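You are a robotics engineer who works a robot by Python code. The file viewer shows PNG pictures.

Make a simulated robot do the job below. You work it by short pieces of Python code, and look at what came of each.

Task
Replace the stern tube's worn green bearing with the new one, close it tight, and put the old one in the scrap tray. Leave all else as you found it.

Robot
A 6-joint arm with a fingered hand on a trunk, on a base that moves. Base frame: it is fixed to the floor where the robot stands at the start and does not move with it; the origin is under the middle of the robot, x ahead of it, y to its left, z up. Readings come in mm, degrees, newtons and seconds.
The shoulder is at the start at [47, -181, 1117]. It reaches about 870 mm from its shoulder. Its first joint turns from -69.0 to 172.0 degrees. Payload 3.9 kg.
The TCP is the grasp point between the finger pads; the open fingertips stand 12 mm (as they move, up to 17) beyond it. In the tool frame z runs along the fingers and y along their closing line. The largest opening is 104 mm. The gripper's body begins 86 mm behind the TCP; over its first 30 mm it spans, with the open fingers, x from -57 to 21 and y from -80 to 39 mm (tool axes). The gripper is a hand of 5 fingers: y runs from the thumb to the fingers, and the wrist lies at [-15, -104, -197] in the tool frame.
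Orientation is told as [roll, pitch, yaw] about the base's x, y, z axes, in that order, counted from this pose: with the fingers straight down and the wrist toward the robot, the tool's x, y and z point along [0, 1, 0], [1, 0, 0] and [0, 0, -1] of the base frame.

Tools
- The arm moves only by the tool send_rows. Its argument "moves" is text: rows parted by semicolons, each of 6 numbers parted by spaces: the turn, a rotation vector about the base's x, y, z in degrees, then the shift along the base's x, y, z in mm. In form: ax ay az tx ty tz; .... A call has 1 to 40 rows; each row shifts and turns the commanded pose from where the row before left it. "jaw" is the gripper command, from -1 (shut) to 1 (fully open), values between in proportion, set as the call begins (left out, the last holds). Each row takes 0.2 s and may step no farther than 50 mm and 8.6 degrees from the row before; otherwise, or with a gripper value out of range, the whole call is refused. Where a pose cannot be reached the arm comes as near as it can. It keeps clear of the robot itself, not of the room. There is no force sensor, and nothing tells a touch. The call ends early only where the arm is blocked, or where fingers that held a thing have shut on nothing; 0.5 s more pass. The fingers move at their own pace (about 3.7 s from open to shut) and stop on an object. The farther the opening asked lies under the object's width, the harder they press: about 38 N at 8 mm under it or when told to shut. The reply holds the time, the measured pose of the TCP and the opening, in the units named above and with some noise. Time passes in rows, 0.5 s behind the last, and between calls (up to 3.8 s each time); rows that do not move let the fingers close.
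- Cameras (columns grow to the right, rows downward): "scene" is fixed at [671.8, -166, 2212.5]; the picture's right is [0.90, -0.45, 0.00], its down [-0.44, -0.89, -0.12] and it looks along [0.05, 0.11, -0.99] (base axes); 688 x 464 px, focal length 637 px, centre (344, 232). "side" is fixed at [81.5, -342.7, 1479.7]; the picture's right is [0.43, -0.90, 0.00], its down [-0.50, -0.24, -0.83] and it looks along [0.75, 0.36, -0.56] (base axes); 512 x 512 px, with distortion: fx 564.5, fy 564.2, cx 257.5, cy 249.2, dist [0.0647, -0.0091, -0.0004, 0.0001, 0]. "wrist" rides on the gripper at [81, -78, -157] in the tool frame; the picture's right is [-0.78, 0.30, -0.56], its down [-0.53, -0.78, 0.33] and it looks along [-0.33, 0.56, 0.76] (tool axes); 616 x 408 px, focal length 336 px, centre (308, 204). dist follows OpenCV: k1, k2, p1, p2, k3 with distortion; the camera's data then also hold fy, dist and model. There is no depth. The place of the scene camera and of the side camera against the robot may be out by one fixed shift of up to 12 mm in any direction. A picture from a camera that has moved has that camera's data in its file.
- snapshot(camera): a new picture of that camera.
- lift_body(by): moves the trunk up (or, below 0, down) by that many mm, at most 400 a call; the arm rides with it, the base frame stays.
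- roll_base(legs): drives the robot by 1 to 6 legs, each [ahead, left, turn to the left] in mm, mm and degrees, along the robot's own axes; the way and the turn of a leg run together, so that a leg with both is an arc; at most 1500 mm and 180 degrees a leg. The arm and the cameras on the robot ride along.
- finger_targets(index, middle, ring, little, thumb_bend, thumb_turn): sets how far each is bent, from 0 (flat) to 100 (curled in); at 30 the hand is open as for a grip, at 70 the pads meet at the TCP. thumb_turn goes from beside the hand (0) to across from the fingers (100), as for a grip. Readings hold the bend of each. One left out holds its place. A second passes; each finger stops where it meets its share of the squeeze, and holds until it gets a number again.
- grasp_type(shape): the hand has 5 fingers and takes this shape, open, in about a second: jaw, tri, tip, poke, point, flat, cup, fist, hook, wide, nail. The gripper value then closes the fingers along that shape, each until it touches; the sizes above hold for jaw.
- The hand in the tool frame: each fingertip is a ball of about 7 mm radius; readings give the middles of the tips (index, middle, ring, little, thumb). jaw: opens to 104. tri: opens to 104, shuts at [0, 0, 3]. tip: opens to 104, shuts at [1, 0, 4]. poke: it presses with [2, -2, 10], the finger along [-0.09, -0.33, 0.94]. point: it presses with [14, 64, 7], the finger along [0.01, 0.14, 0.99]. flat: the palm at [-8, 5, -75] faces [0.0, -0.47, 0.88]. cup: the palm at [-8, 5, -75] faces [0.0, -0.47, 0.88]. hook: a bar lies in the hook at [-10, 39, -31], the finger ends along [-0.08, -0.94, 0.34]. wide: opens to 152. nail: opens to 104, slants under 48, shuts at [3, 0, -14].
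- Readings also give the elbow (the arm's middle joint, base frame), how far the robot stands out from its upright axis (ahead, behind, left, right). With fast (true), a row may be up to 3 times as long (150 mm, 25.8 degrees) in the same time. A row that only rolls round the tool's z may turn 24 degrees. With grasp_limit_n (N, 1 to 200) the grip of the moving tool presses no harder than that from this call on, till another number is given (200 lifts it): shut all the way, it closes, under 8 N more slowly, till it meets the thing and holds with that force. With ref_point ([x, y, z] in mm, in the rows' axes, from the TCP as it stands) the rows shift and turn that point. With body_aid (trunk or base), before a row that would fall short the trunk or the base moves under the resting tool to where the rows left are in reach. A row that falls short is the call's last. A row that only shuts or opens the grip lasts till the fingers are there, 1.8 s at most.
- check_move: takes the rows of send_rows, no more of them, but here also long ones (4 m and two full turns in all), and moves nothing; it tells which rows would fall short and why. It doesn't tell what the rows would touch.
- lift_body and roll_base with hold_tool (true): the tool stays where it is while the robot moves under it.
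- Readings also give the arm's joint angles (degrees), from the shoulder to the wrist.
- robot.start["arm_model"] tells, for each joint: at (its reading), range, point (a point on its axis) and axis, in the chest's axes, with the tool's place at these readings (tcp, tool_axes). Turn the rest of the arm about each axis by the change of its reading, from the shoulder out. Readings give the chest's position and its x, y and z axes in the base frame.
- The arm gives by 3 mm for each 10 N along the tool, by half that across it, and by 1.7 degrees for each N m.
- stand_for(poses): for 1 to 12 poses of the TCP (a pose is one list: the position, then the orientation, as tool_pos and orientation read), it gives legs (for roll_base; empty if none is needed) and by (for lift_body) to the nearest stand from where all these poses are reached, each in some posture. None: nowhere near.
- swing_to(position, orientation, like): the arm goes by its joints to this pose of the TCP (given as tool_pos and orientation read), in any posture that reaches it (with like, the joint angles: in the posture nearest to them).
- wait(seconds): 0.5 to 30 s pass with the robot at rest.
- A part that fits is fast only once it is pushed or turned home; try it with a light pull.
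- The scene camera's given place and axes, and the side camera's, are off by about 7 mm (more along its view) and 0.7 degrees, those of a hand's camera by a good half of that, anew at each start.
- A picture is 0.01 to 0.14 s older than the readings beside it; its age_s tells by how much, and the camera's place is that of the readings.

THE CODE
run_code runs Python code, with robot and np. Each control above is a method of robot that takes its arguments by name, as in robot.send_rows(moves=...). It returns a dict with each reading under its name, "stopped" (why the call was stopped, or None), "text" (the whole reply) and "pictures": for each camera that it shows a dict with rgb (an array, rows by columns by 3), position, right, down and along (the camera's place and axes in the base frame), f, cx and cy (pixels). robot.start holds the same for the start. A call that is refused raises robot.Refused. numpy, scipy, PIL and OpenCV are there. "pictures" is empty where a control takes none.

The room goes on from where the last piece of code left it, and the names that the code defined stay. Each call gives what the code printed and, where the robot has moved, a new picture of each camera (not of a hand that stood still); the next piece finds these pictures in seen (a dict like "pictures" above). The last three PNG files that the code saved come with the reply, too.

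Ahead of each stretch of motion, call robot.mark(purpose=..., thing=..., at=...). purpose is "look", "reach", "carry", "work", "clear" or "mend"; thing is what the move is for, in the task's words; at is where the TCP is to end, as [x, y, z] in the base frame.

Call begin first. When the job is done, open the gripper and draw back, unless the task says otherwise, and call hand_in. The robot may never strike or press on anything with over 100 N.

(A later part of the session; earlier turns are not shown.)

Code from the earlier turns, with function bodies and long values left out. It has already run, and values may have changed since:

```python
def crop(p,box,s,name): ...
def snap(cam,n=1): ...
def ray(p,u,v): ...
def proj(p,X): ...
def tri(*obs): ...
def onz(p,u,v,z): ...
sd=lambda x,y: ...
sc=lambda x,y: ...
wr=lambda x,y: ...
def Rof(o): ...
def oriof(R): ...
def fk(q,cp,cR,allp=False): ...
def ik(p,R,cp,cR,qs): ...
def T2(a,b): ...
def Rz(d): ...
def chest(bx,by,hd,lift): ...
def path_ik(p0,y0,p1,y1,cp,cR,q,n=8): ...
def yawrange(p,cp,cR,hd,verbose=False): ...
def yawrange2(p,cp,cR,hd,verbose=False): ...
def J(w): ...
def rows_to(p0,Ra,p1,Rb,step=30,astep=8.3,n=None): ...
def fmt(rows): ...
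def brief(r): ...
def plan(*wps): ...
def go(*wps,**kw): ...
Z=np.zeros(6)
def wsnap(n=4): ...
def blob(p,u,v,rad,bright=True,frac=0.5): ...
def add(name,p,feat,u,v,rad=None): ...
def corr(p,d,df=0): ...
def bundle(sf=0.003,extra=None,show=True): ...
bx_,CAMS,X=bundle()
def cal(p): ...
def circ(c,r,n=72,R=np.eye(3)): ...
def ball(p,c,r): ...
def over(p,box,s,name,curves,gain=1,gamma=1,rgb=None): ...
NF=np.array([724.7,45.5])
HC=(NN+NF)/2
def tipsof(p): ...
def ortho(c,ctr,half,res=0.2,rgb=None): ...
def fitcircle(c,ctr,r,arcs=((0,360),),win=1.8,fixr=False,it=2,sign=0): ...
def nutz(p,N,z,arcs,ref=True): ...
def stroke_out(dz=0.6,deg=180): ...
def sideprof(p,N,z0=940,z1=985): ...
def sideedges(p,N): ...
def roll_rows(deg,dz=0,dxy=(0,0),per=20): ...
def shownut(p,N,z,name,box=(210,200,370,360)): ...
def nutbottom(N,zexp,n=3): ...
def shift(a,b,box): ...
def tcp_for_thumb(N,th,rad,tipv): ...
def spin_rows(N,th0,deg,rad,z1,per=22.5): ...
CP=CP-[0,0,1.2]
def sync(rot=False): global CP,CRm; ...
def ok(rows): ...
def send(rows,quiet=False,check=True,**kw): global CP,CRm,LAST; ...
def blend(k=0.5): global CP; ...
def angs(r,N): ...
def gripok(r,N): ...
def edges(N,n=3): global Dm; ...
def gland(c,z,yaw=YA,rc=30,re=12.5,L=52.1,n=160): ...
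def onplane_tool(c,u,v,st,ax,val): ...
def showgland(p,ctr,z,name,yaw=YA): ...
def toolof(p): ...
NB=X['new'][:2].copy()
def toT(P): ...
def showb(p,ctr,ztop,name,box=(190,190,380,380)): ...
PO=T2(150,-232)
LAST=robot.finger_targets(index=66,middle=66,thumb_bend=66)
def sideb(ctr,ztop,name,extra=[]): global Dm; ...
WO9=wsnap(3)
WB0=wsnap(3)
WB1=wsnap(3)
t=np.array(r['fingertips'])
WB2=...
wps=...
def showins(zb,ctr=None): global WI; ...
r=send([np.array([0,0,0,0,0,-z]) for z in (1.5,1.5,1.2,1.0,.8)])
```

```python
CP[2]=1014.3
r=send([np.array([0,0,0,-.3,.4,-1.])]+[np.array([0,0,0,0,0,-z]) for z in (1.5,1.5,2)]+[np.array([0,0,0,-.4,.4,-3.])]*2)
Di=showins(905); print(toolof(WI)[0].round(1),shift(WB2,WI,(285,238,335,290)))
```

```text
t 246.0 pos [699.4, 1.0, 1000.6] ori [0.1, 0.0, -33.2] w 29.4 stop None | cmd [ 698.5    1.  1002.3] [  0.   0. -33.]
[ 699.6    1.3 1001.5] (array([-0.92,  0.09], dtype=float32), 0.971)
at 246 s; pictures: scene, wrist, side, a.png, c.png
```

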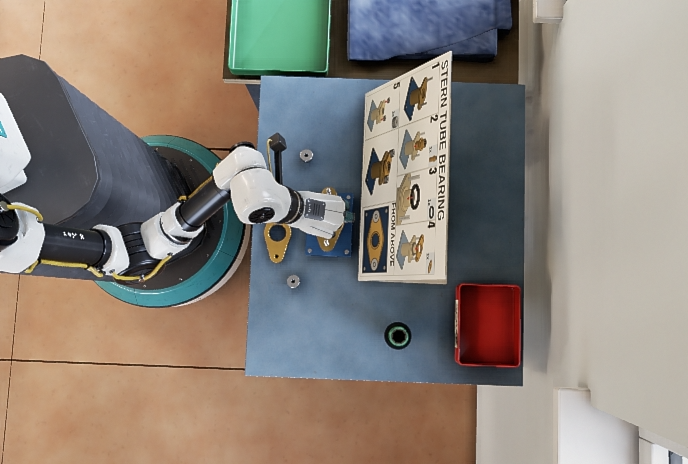

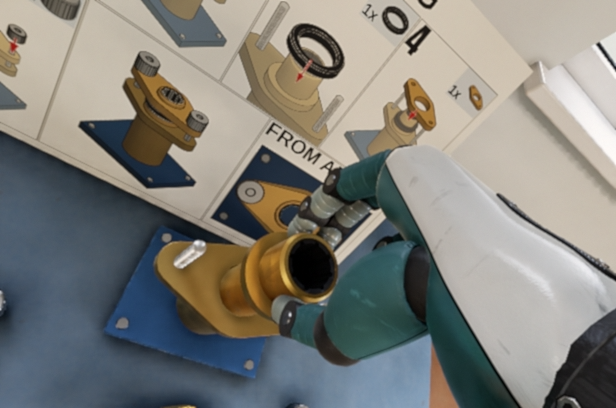

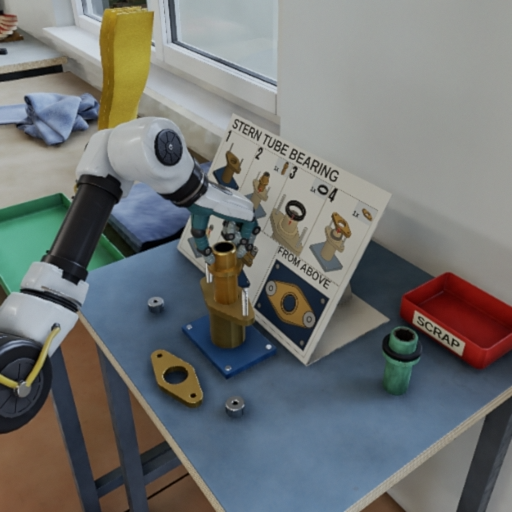

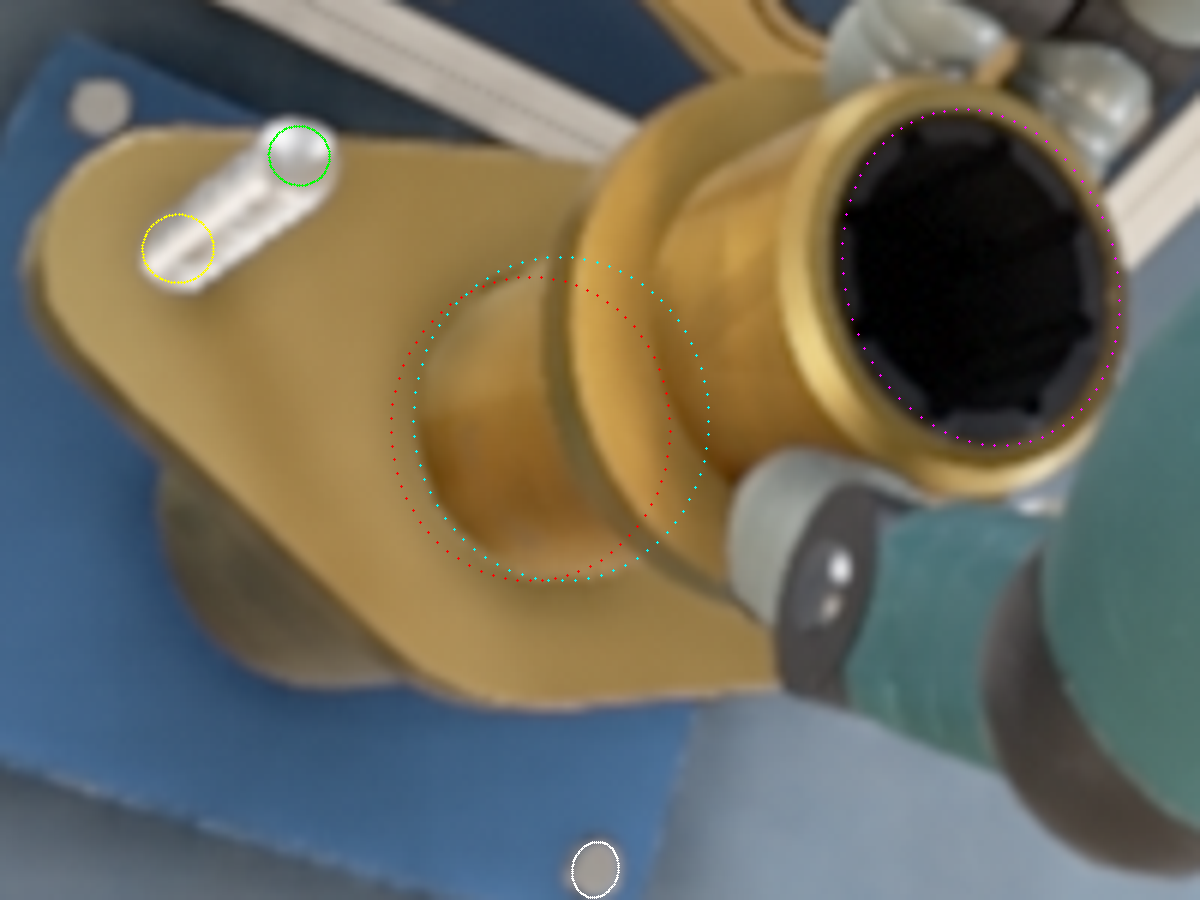

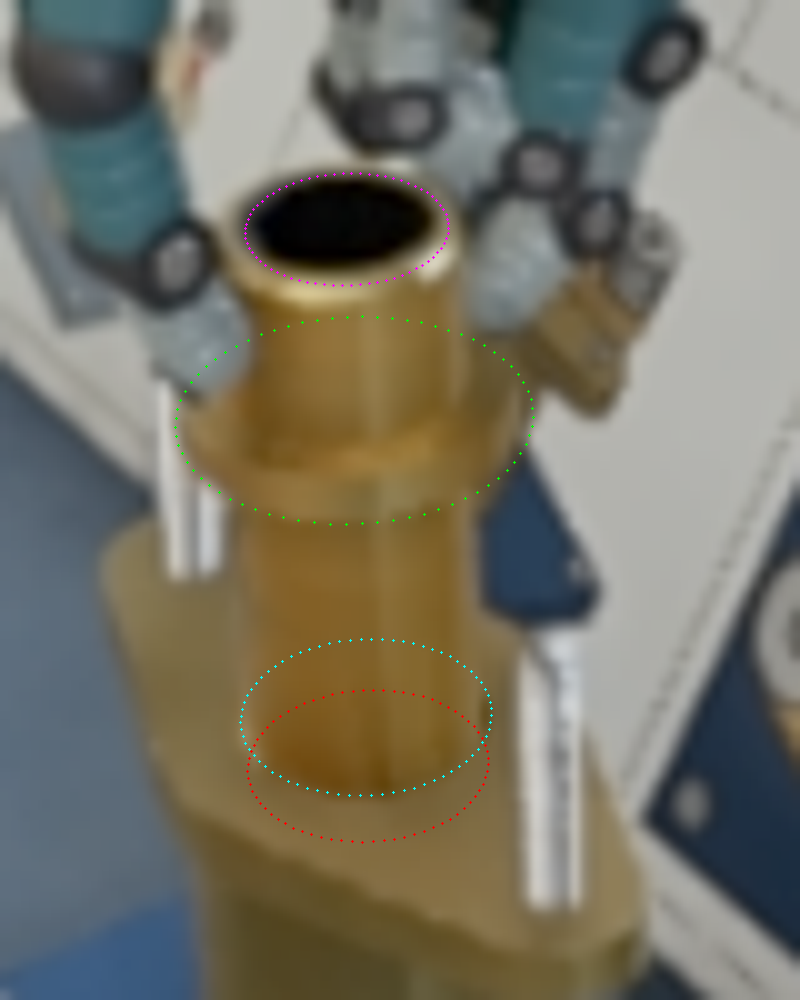

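```python
CP=np.array([699.5,1.1,1001.2])
robot.mark(purpose="work",thing="push the new bearing home",at=[*HC,941])
r=go(([*(HC+[0,.3]),990],-33,6),([*(HC+[0,.3]),950],-33,7),([*(HC+[0,.3]),939],-33,2.5)); print(angs(r,HC))
WB3=wsnap(3); showb(WB3,HC,950,'a.png'); print(toolof(WB3)[0].round(1),shift(WB2,WB3,(285,238,335,290)))
Dm=snap('side',6); over(CAMS['D'],(190,250,270,335),12,'b.png',[circ([*HC,923.3],27.5),circ([*HC,949],18.5),circ([*HC,915],27.5)],gamma=.6,rgb=Dm['rgb'])
```

```text
t 248.8 pos [699.6, -0.6, 942.1] ori [0.1, -0.2, -33.3] w 29.2 stop None | cmd [699.6   0.1 939. ] [  0.   0. -33.]
('nut in tool', array([ 0.3, -0.2]), 'ang', array([ 21., -24., 179.]), 'rad', array([22.8, 23.8, 22.1]), [[8.4, 21.1, 4.1], [-9.5, 21.4, 3.9], [0.6, -22.3, 3.7]], [58.0, 59.0, 100.0, 100.0, 58.0, 100.0])
[700.2  -0.9 941.9] (array([0.92, 0.42], dtype=float32), 0.969)
at 249 s; pictures: scene, wrist, side, a.png, b.png
```

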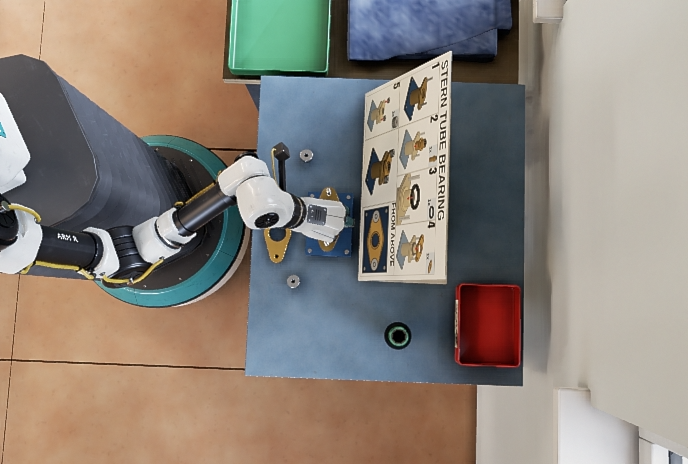

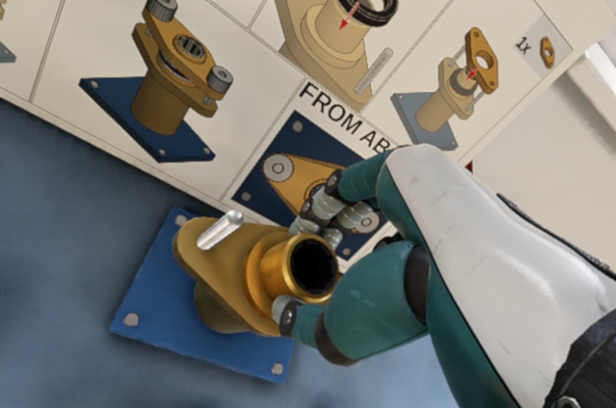

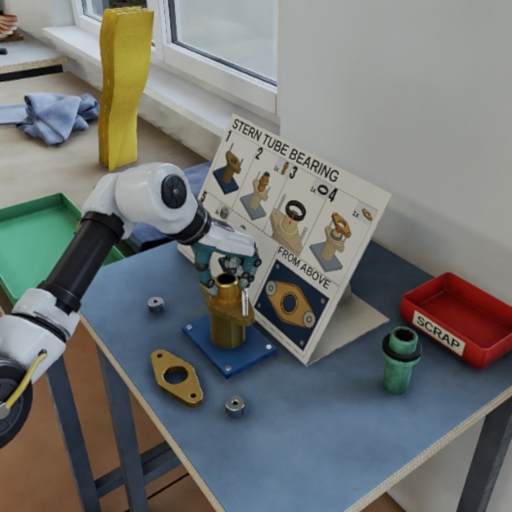

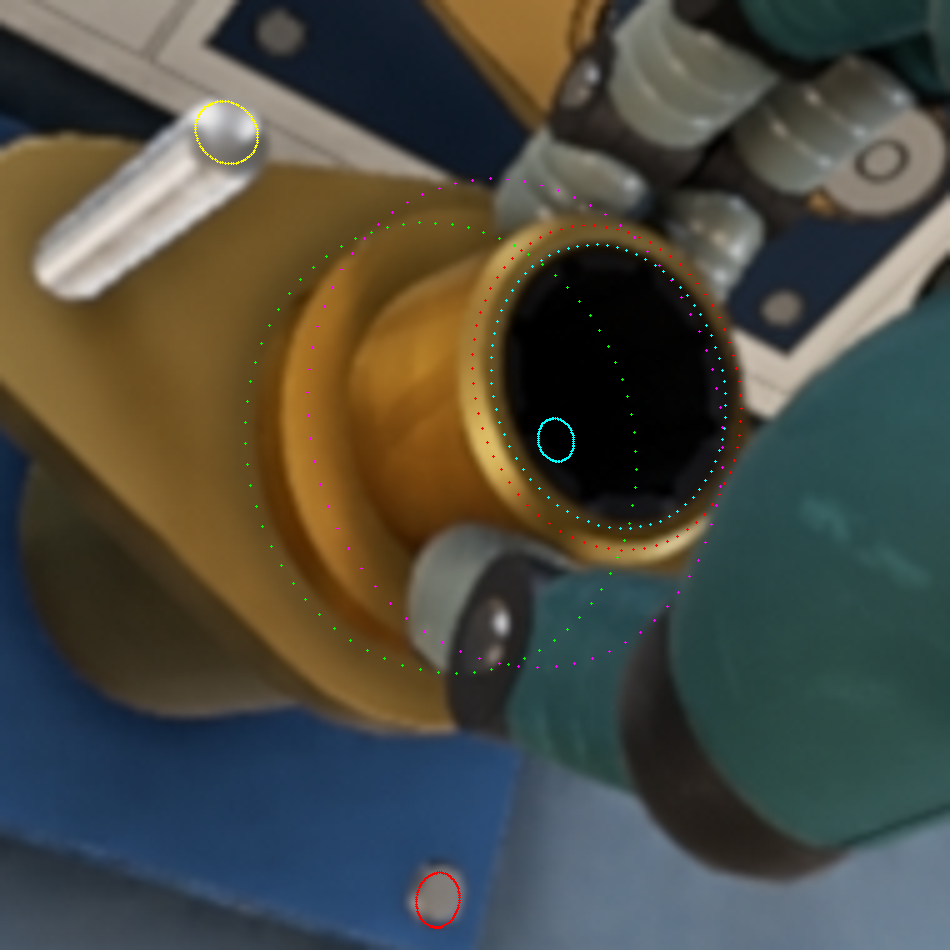

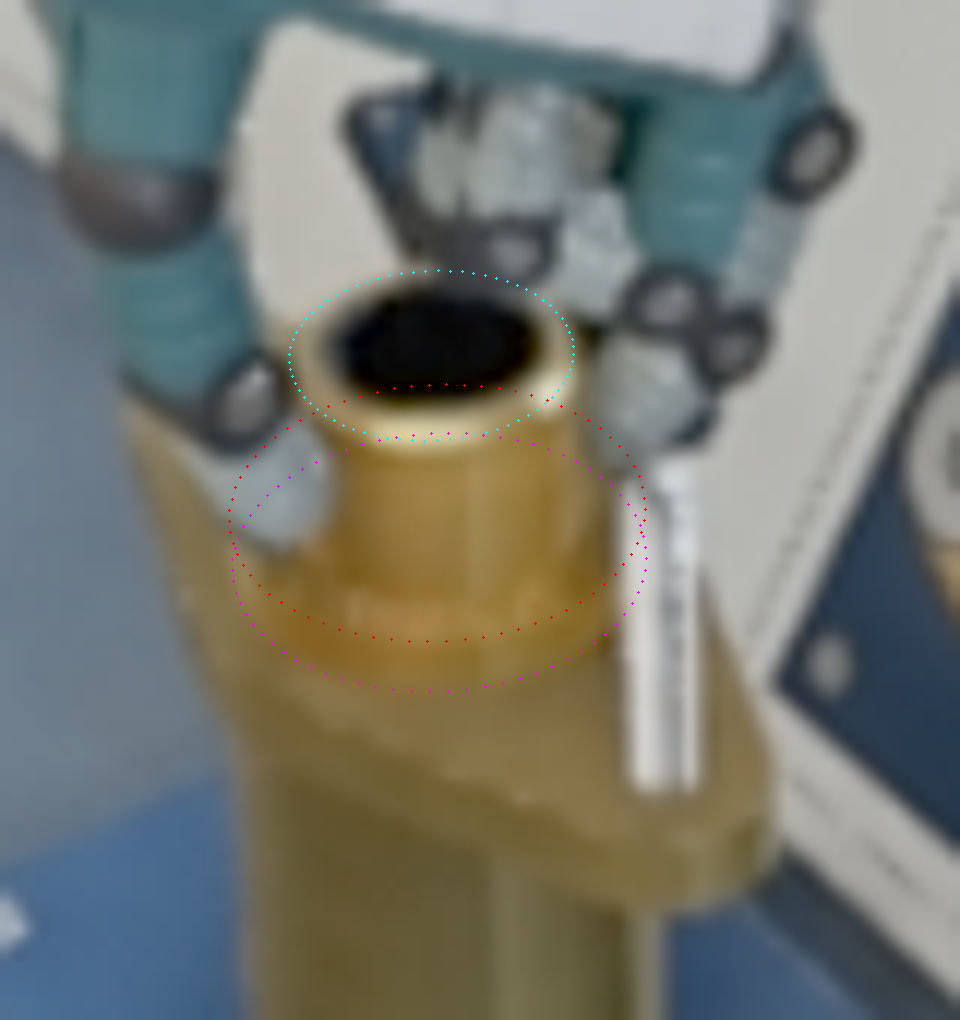

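```python
Sx=snap('scene',6); cS=dict(CAMS['S']); cS['rgb']=Sx['rgb']; print(fitcircle(cS,[*PO,902],28,win=3))
cS0=dict(CAMS['S']); print('check on new bearing',fitcircle(cS0,[*NB,894],27.5,win=3),NB)
for p in (WO9,WB0,WB1,WB2): print(fitcircle(cal(p),[*PO,923.5],15,win=2.5,it=3))
robot.mark(purpose="clear",thing="new bearing",at=[*HC,975])
r=send([np.array([0,0,0,0,0,1.])]*2+[Z],jaw=J(50))
robot.mark(purpose="reach",thing="black ring on the old bearing",at=[*PO,906])
blend(0.6)
r=go(([*HC,978],-35,14),([*T2(40,-80),992],-40,26),([*T2(135,-215),968],-48,32),([*PO,940],-50,16),([*PO,924],-50,8),jaw=J(66)); print(angs(r,PO))
WR0=wsnap(3); showb(WR0,PO,923.5,'a.png'); print(toolof(WR0)[0].round(1),fitcircle(cal(WR0),[*PO,923.5],15,win=2.5,it=3))
sideb(PO,923.5,'c.png')
```

```text
(array([ 720.24061981, -277.58144009,  902.        ]), np.float64(27.656497926560654), np.float64(0.1978440906251997))
check on new bearing (array([ 628.84544942, -218.94386421,  894.        ]), np.float64(27.134886458106347), np.float64(0.1513990696178702)) [ 628.68462136 -218.38243774]
(array([ 718.84402621, -277.47147697,  923.5       ]), np.float64(15.24052377270953), np.float64(0.08500093886469173))
(array([ 720.89149801, -277.68626362,  923.5       ]), np.float64(15.21379185291348), np.float64(0.09832623791077921))
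(array([ 719.45930346, -277.09216468,  923.5       ]), np.float64(15.164826250443575), np.float64(0.13092135792025683))
(array([ 719.40845768, -277.79084239,  923.5       ]), np.float64(15.093550240295626), np.float64(0.09786716074260404))
t 249.9 pos [699.4, 0.6, 940.7] ori [0.1, 0.0, -33.2] w 50.5 stop None | cmd [699.6   0.1 941. ] [  0.   0. -33.]
t 254.0 pos [719.7, -277.5, 923.5] ori [-0.1, 0.3, -50.2] w 66.8 stop None | cmd [ 719.4 -275.8  924. ] [  0.   0. -50.]
('nut in tool', array([ 0.9, -1.5]), 'ang', array([  12.,  -12., -178.]), 'rad', array([42.8, 42.6, 38.8]), [[9.5, 40.4, 3.5], [-7.9, 40.2, 4.3], [-0.5, -40.3, 3.4]], [44.0, 45.0, 95.0, 96.0, 44.0, 99.0])
[ 719.1 -276.4  924. ] (array([ 719.91481956, -277.7570268 ,  923.5       ]), np.float64(15.311933334049673), np.float64(0.008882046909721275))
at 254 s; pictures: scene, wrist, side, a.png, c.png
```

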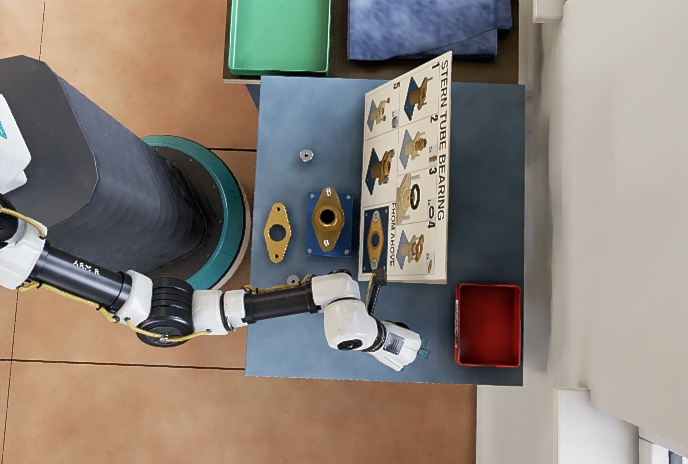

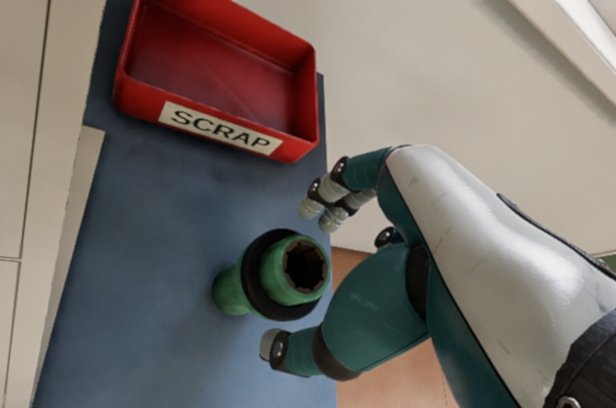

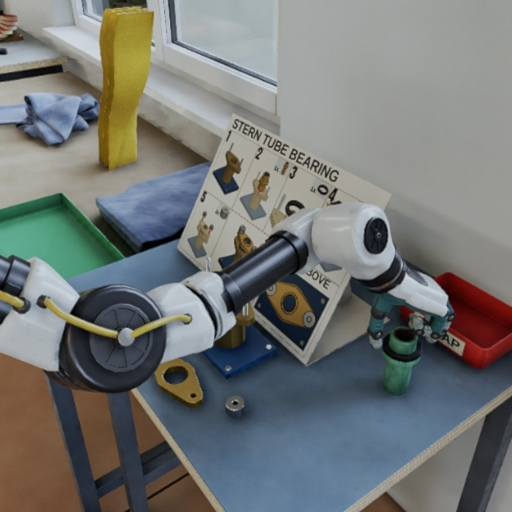

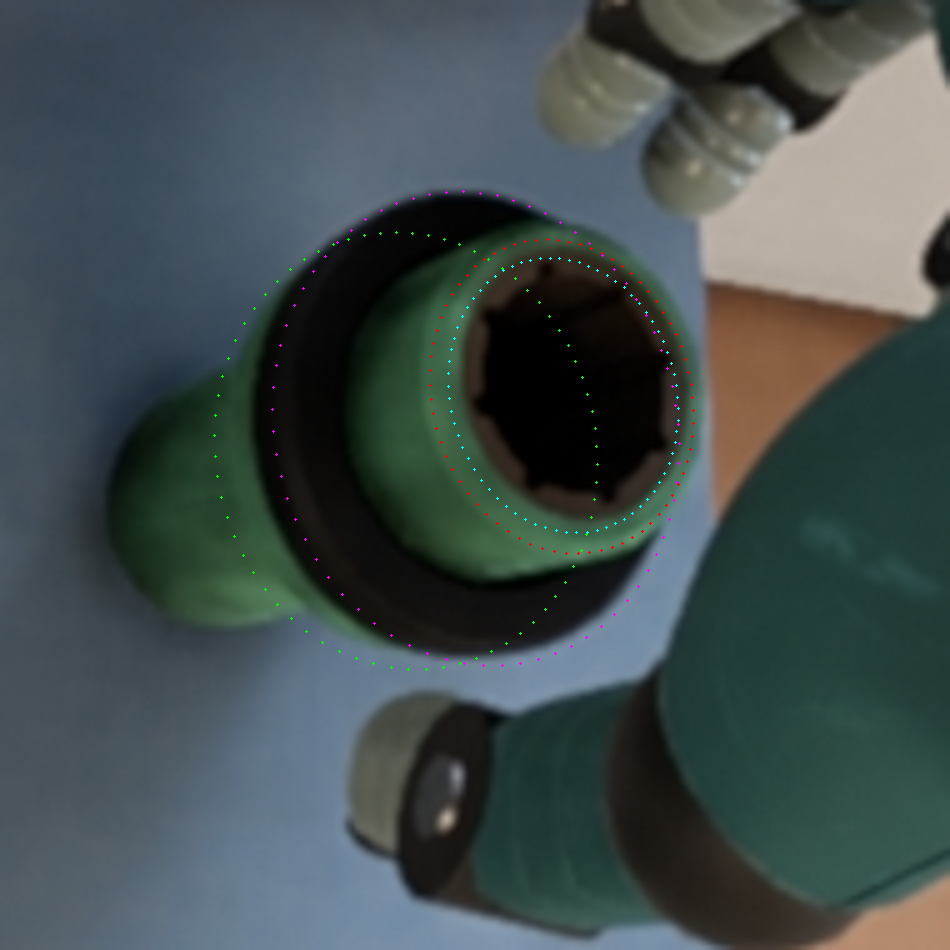

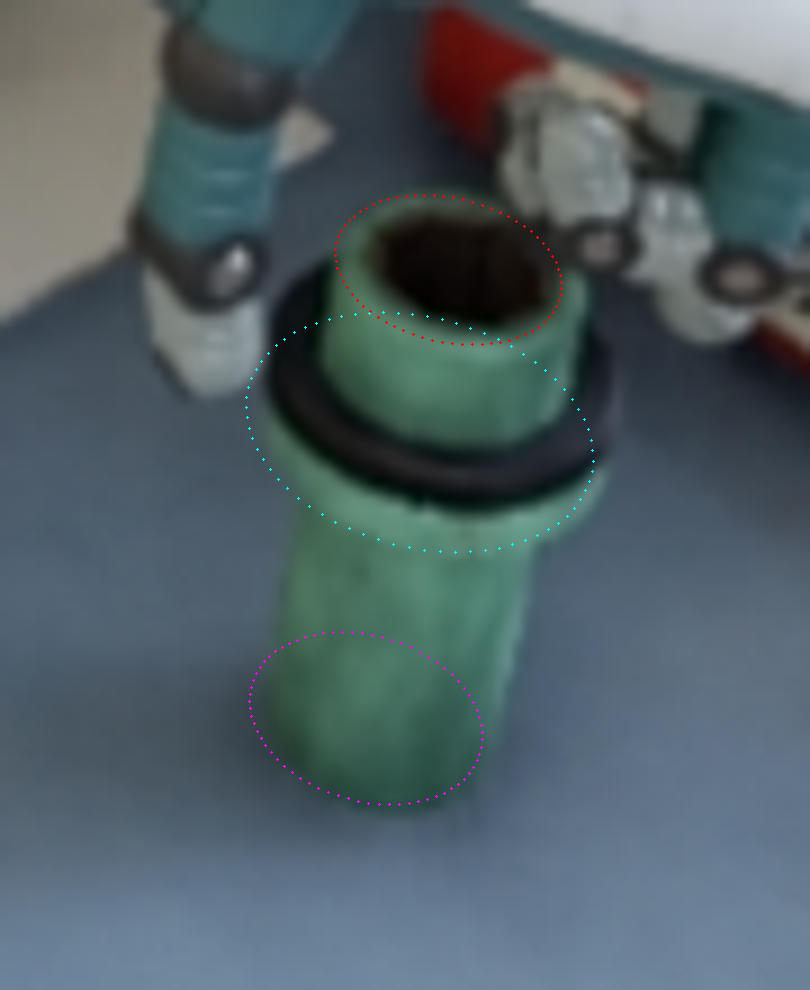

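```python
PO=np.array([720.,-277.6]); CP=np.array([719.4,-276.9,923.8])
r=go(([*PO,911],-50,7),([*PO,906.3],-50,2.5),jaw=J(62)); print(angs(r,PO)); print(toolof(wsnap(1))[0].round(1))
r=send([Z],jaw=J(53)); print(angs(r,PO))
r=send([Z]*2,jaw=J(40),grasp_limit_n=8); print(angs(r,PO))
WR1=wsnap(3); showb(WR1,PO,923.5,'a.png'); print(toolof(WR1)[0].round(1))
robot.mark(purpose="carry",thing="black ring, onto the new bearing",at=[*HC,933])
r=send([np.array([0,0,0,0,0,2.])]*3); print(angs(r,PO))
WR2=wsnap(3); showb(WR2,PO,923.5,'b.png'); sideb(PO,923.5,'c.png')
```

```text
t 255.3 pos [718.7, -278.3, 906.0] ori [-0.1, 0.3, -50.2] w 62.2 stop None | cmd [ 720.  -277.6  906.3] [  0.   0. -50.]
('nut in tool', array([1.4, 0.3]), 'ang', array([  12.,  -14., -178.]), 'rad', array([38.8, 38.2, 39.2]), [[9.2, 38.3, 3.9], [-7.6, 37.4, 4.2], [-0.1, -38.9, 3.2]], [46.0, 46.0, 95.0, 96.0, 46.0, 99.0])
[ 719.8 -278.5  906.4]
t 256.3 pos [718.9, -278.2, 905.6] ori [-0.1, 0.2, -50.2] w 50.6 stop None | cmd [ 720.  -277.6  906.3] [  0.   0. -50.]
('nut in tool', array([1.2, 0.2]), 'ang', array([  14.,  -15., -178.]), 'rad', array([33.8, 34.4, 31.8]), [[9.2, 33.1, 4.2], [-7.6, 33.5, 3.3], [0.0, -31.5, 2.6]], [50.0, 50.0, 98.0, 99.0, 51.0, 100.0])
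t 257.2 pos [719.0, -278.3, 905.9] ori [-0.1, 0.2, -50.2] w 49.5 stop None | cmd [ 720.  -277.6  906.3] [  0.   0. -50.]
('nut in tool', array([1.2, 0.1]), 'ang', array([  14.,  -15., -178.]), 'rad', array([33.9, 34.5, 31.6]), [[9.2, 33.1, 4.2], [-7.6, 33.5, 3.3], [0.0, -31.5, 2.6]], [50.0, 50.0, 100.0, 100.0, 52.0, 100.0])
[ 720.2 -278.5  906.2]
t 258.3 pos [719.3, -276.9, 913.1] ori [-0.1, 0.2, -50.2] w 49.7 stop None | cmd [ 720.  -277.6  912.3] [  0.   0. -50.]
('nut in tool', array([0.1, 1. ]), 'ang', array([  16.,  -13., -180.]), 'rad', array([33.4, 33.4, 32.5]), [[9.2, 33.1, 4.2], [-7.6, 33.5, 3.3], [0.0, -31.5, 2.6]], [50.0, 50.0, 100.0, 100.0, 52.0, 100.0])
at 258 s; pictures: scene, wrist, side, a.png, b.png, c.png
```

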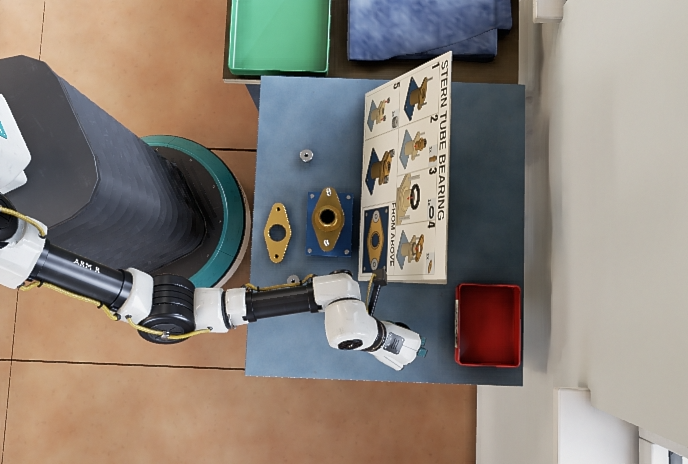

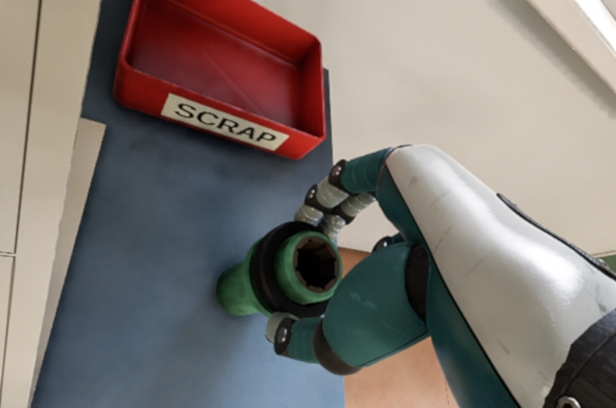

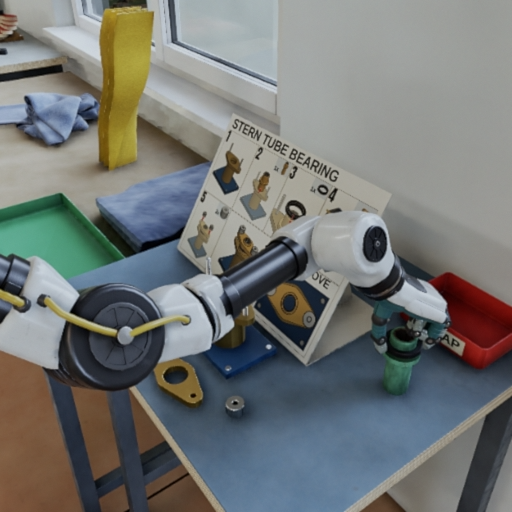

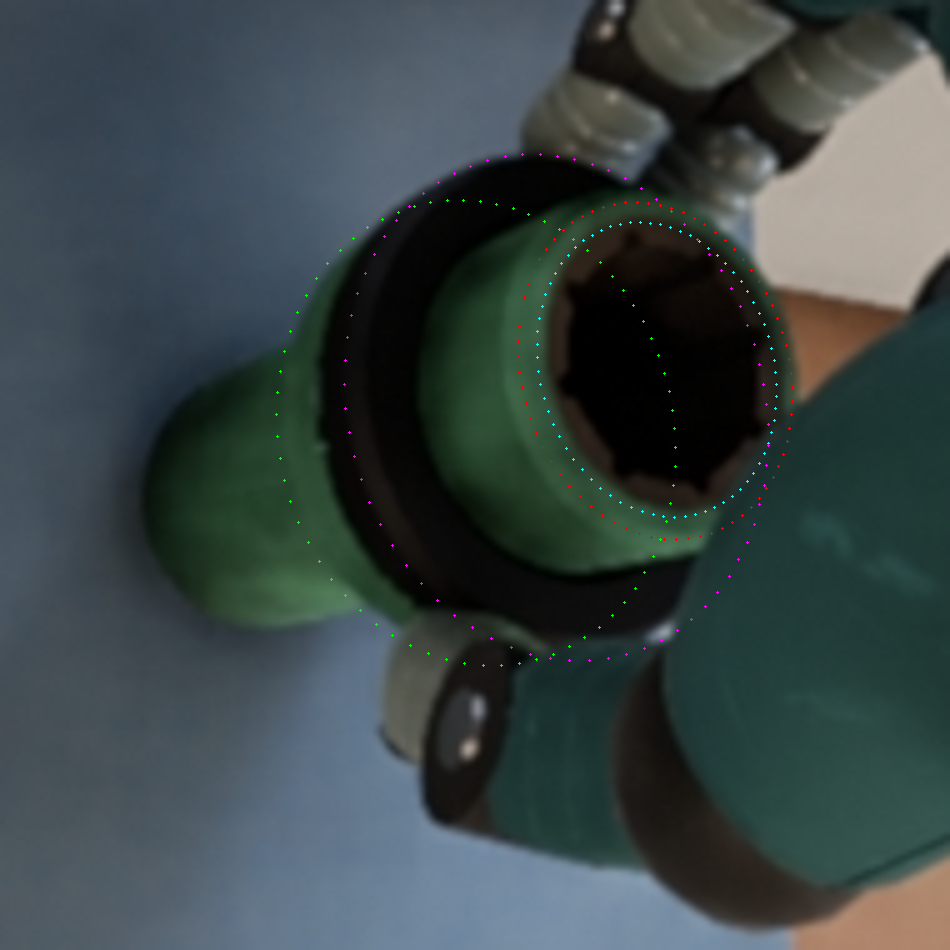

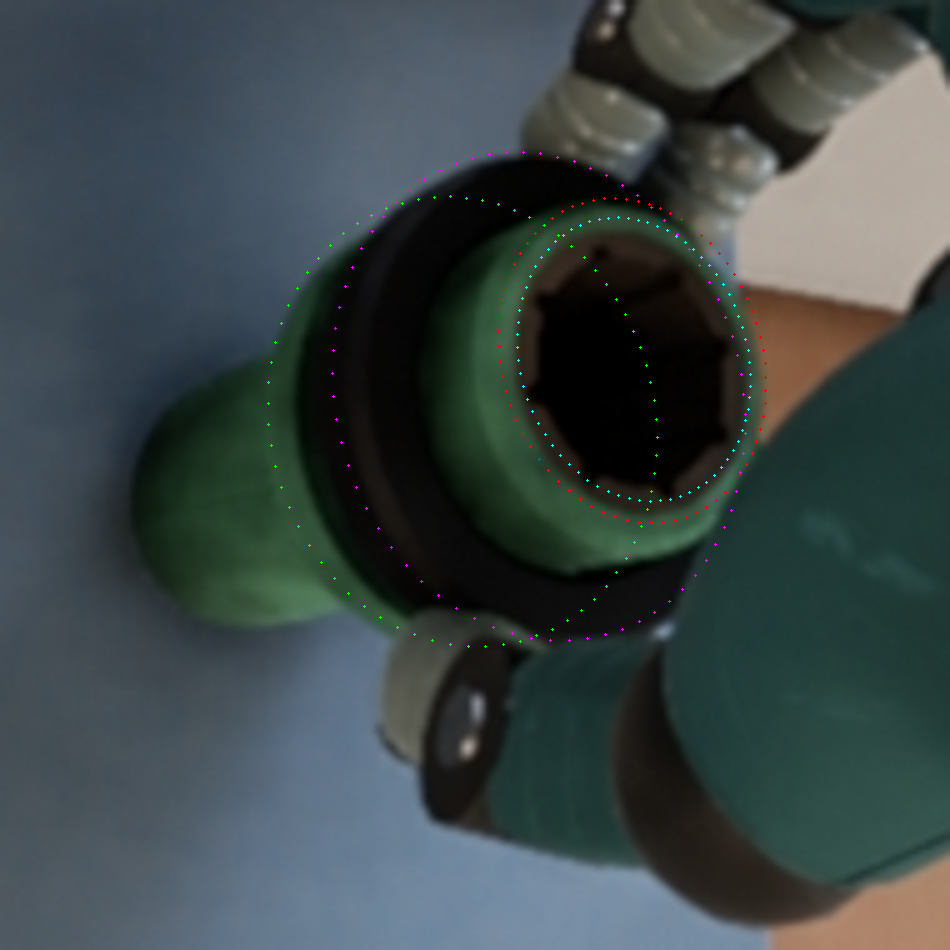

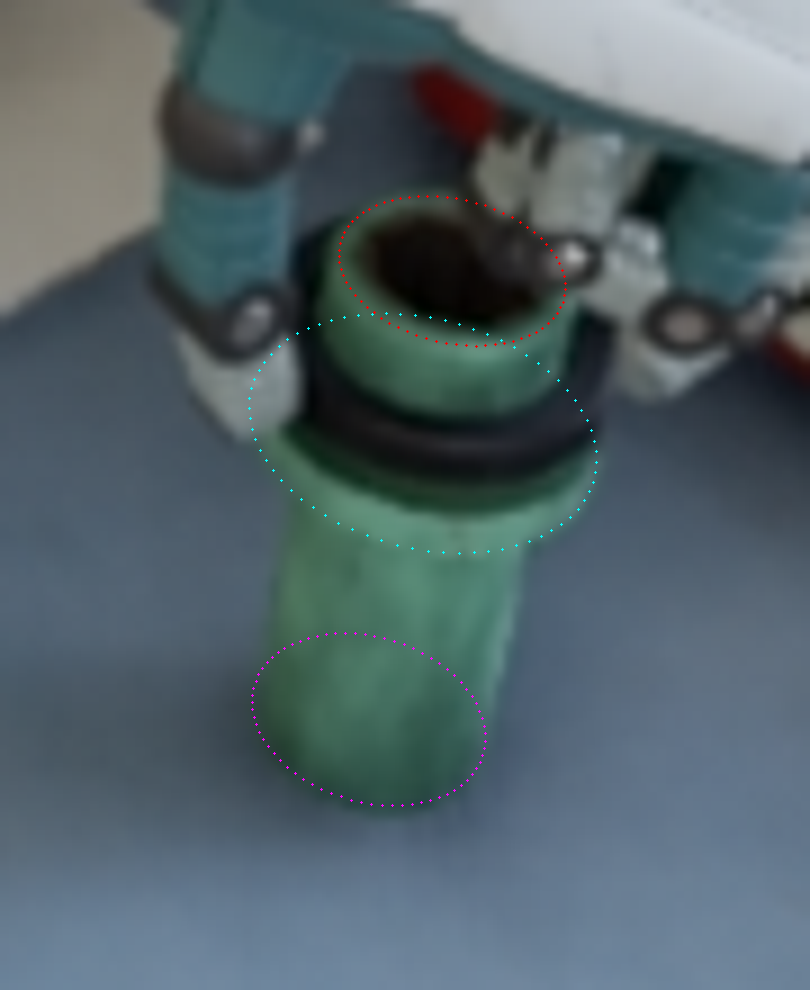

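```python
r=go(([*(PO+[0,-.4]),936],-50,4),([*PO,950],-50,14),([*T2(125,-195),978],-48,26),([*T2(30,-60),990],-40,30),([*HC,982],-33,20),([*HC,968],-33,8),([*HC,963.5],-33,2)); print(angs(r,HC))
def showring(zt):
    global WI
    WI=wsnap(4); c=cal(WI)
    cs=[circ([*HC,zt],20.3),circ([*HC,zt-.7],27.7),circ([*HC,zt-9.3],27.7),circ([*HC,950],14.3),circ([*NF,961],3),circ([*HC,923.3],27.3)]
    over(c,(190,190,380,350),6,'a.png',cs,gamma=.6)
    D=snap('side',6); over(CAMS['D'],(190,240,270,325),12,'c.png',cs,rgb=D['rgb'],gamma=.6); print(toolof(WI)[0].round(1))
    return D
Di=showring(963.7)
```

```text
t 263.8 pos [697.2, 2.4, 965.0] ori [-0.1, 0.1, -33.1] w 49.7 stop None | cmd [699.6  -0.2 963.5] [  0.   0. -33.]
('nut in tool', array([-0.9,  3.4]), 'ang', array([ 19., -13., 179.]), 'rad', array([31.3, 30.8, 34.9]), [[9.2, 33.1, 4.2], [-7.6, 33.5, 3.3], [0.0, -31.5, 2.6]], [50.0, 50.0, 100.0, 100.0, 52.0, 100.0])
[697.5   1.8 964.2]
at 264 s; pictures: scene, wrist, side, a.png, c.png
```

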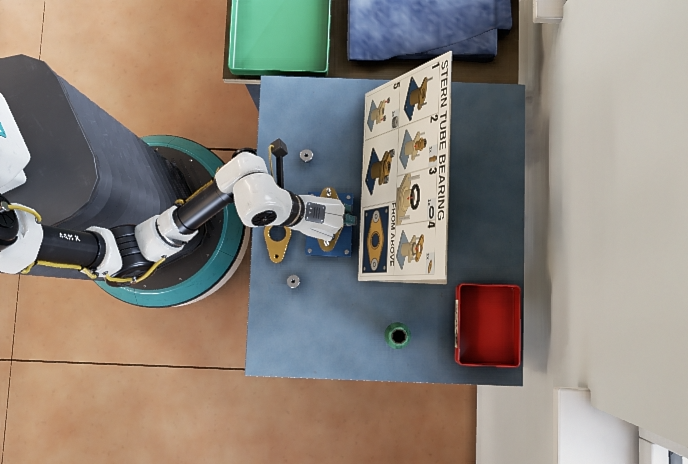

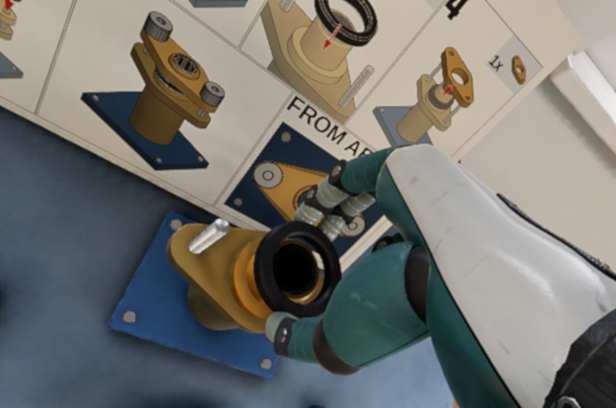

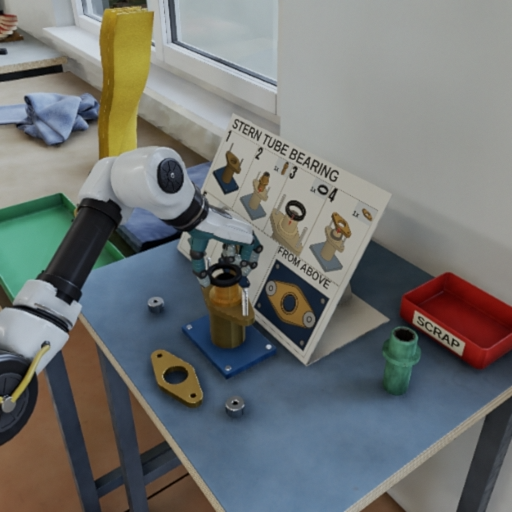

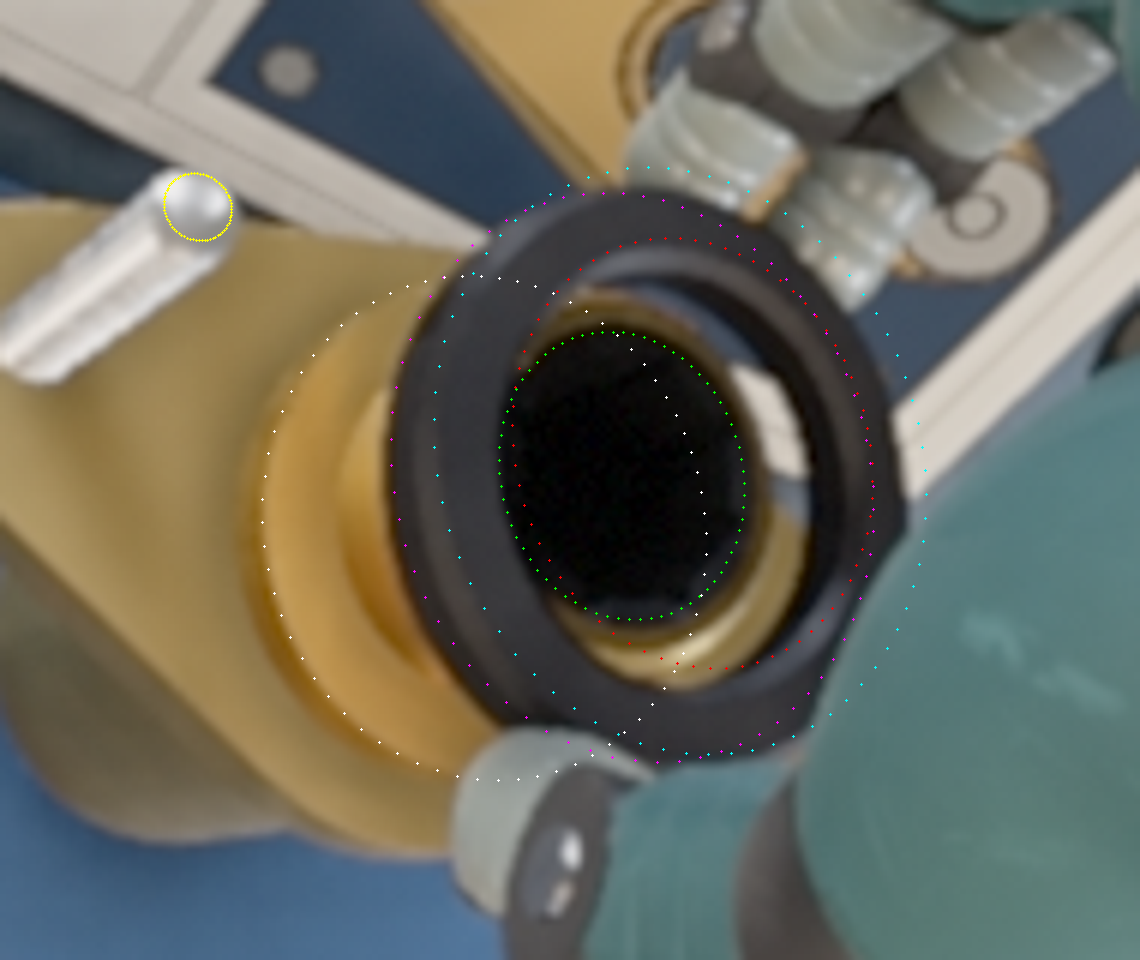

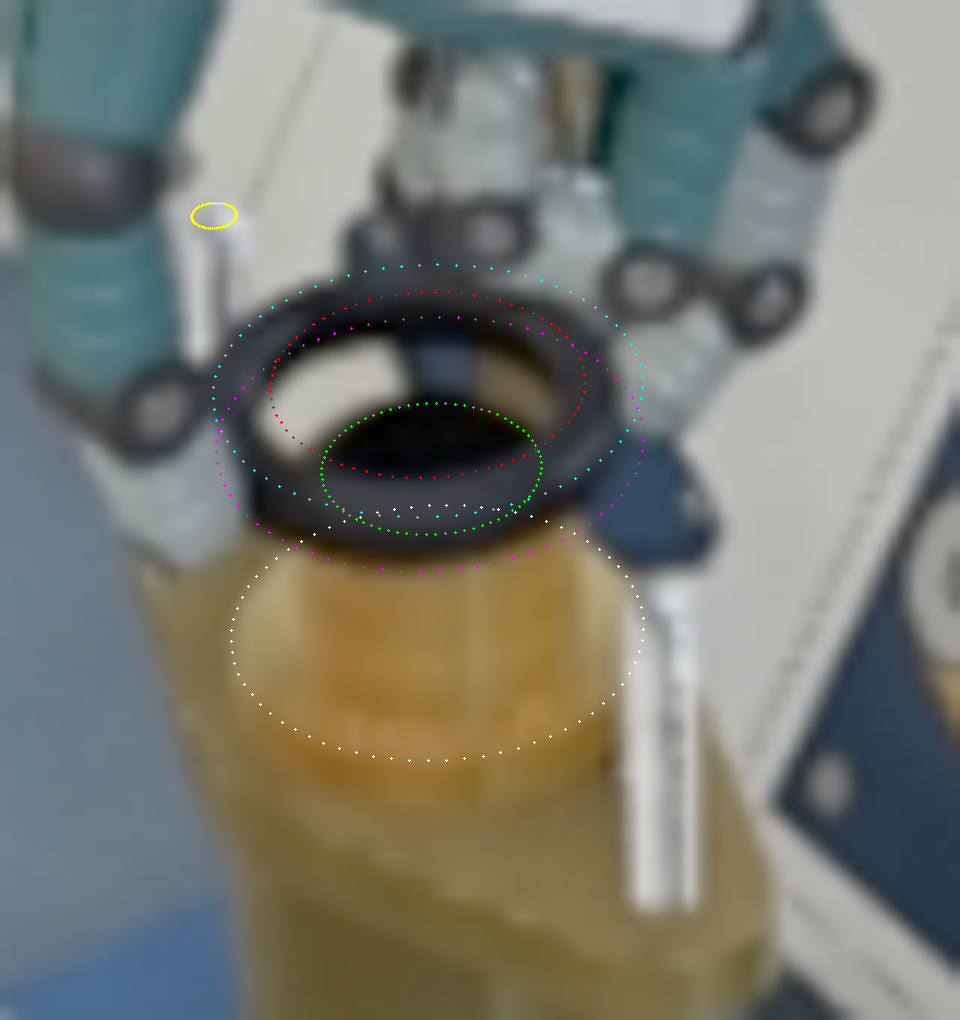

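```python
CP=np.array([697.6,1.8,964.5])
r=send([np.array([0,0,0,.7,-.65,-1.])]*2+[np.array([0,0,0,0,0,-1.])])
Di=showring(961)
```

```text
t 264.6 pos [700.0, -0.6, 961.1] ori [-0.1, 0.1, -33.1] w 49.7 stop None | cmd [699.    0.5 961.5] [  0.   0. -33.]
[699.1  -2.  961.3]
at 265 s; pictures: scene, wrist, side, a.png, c.png
```

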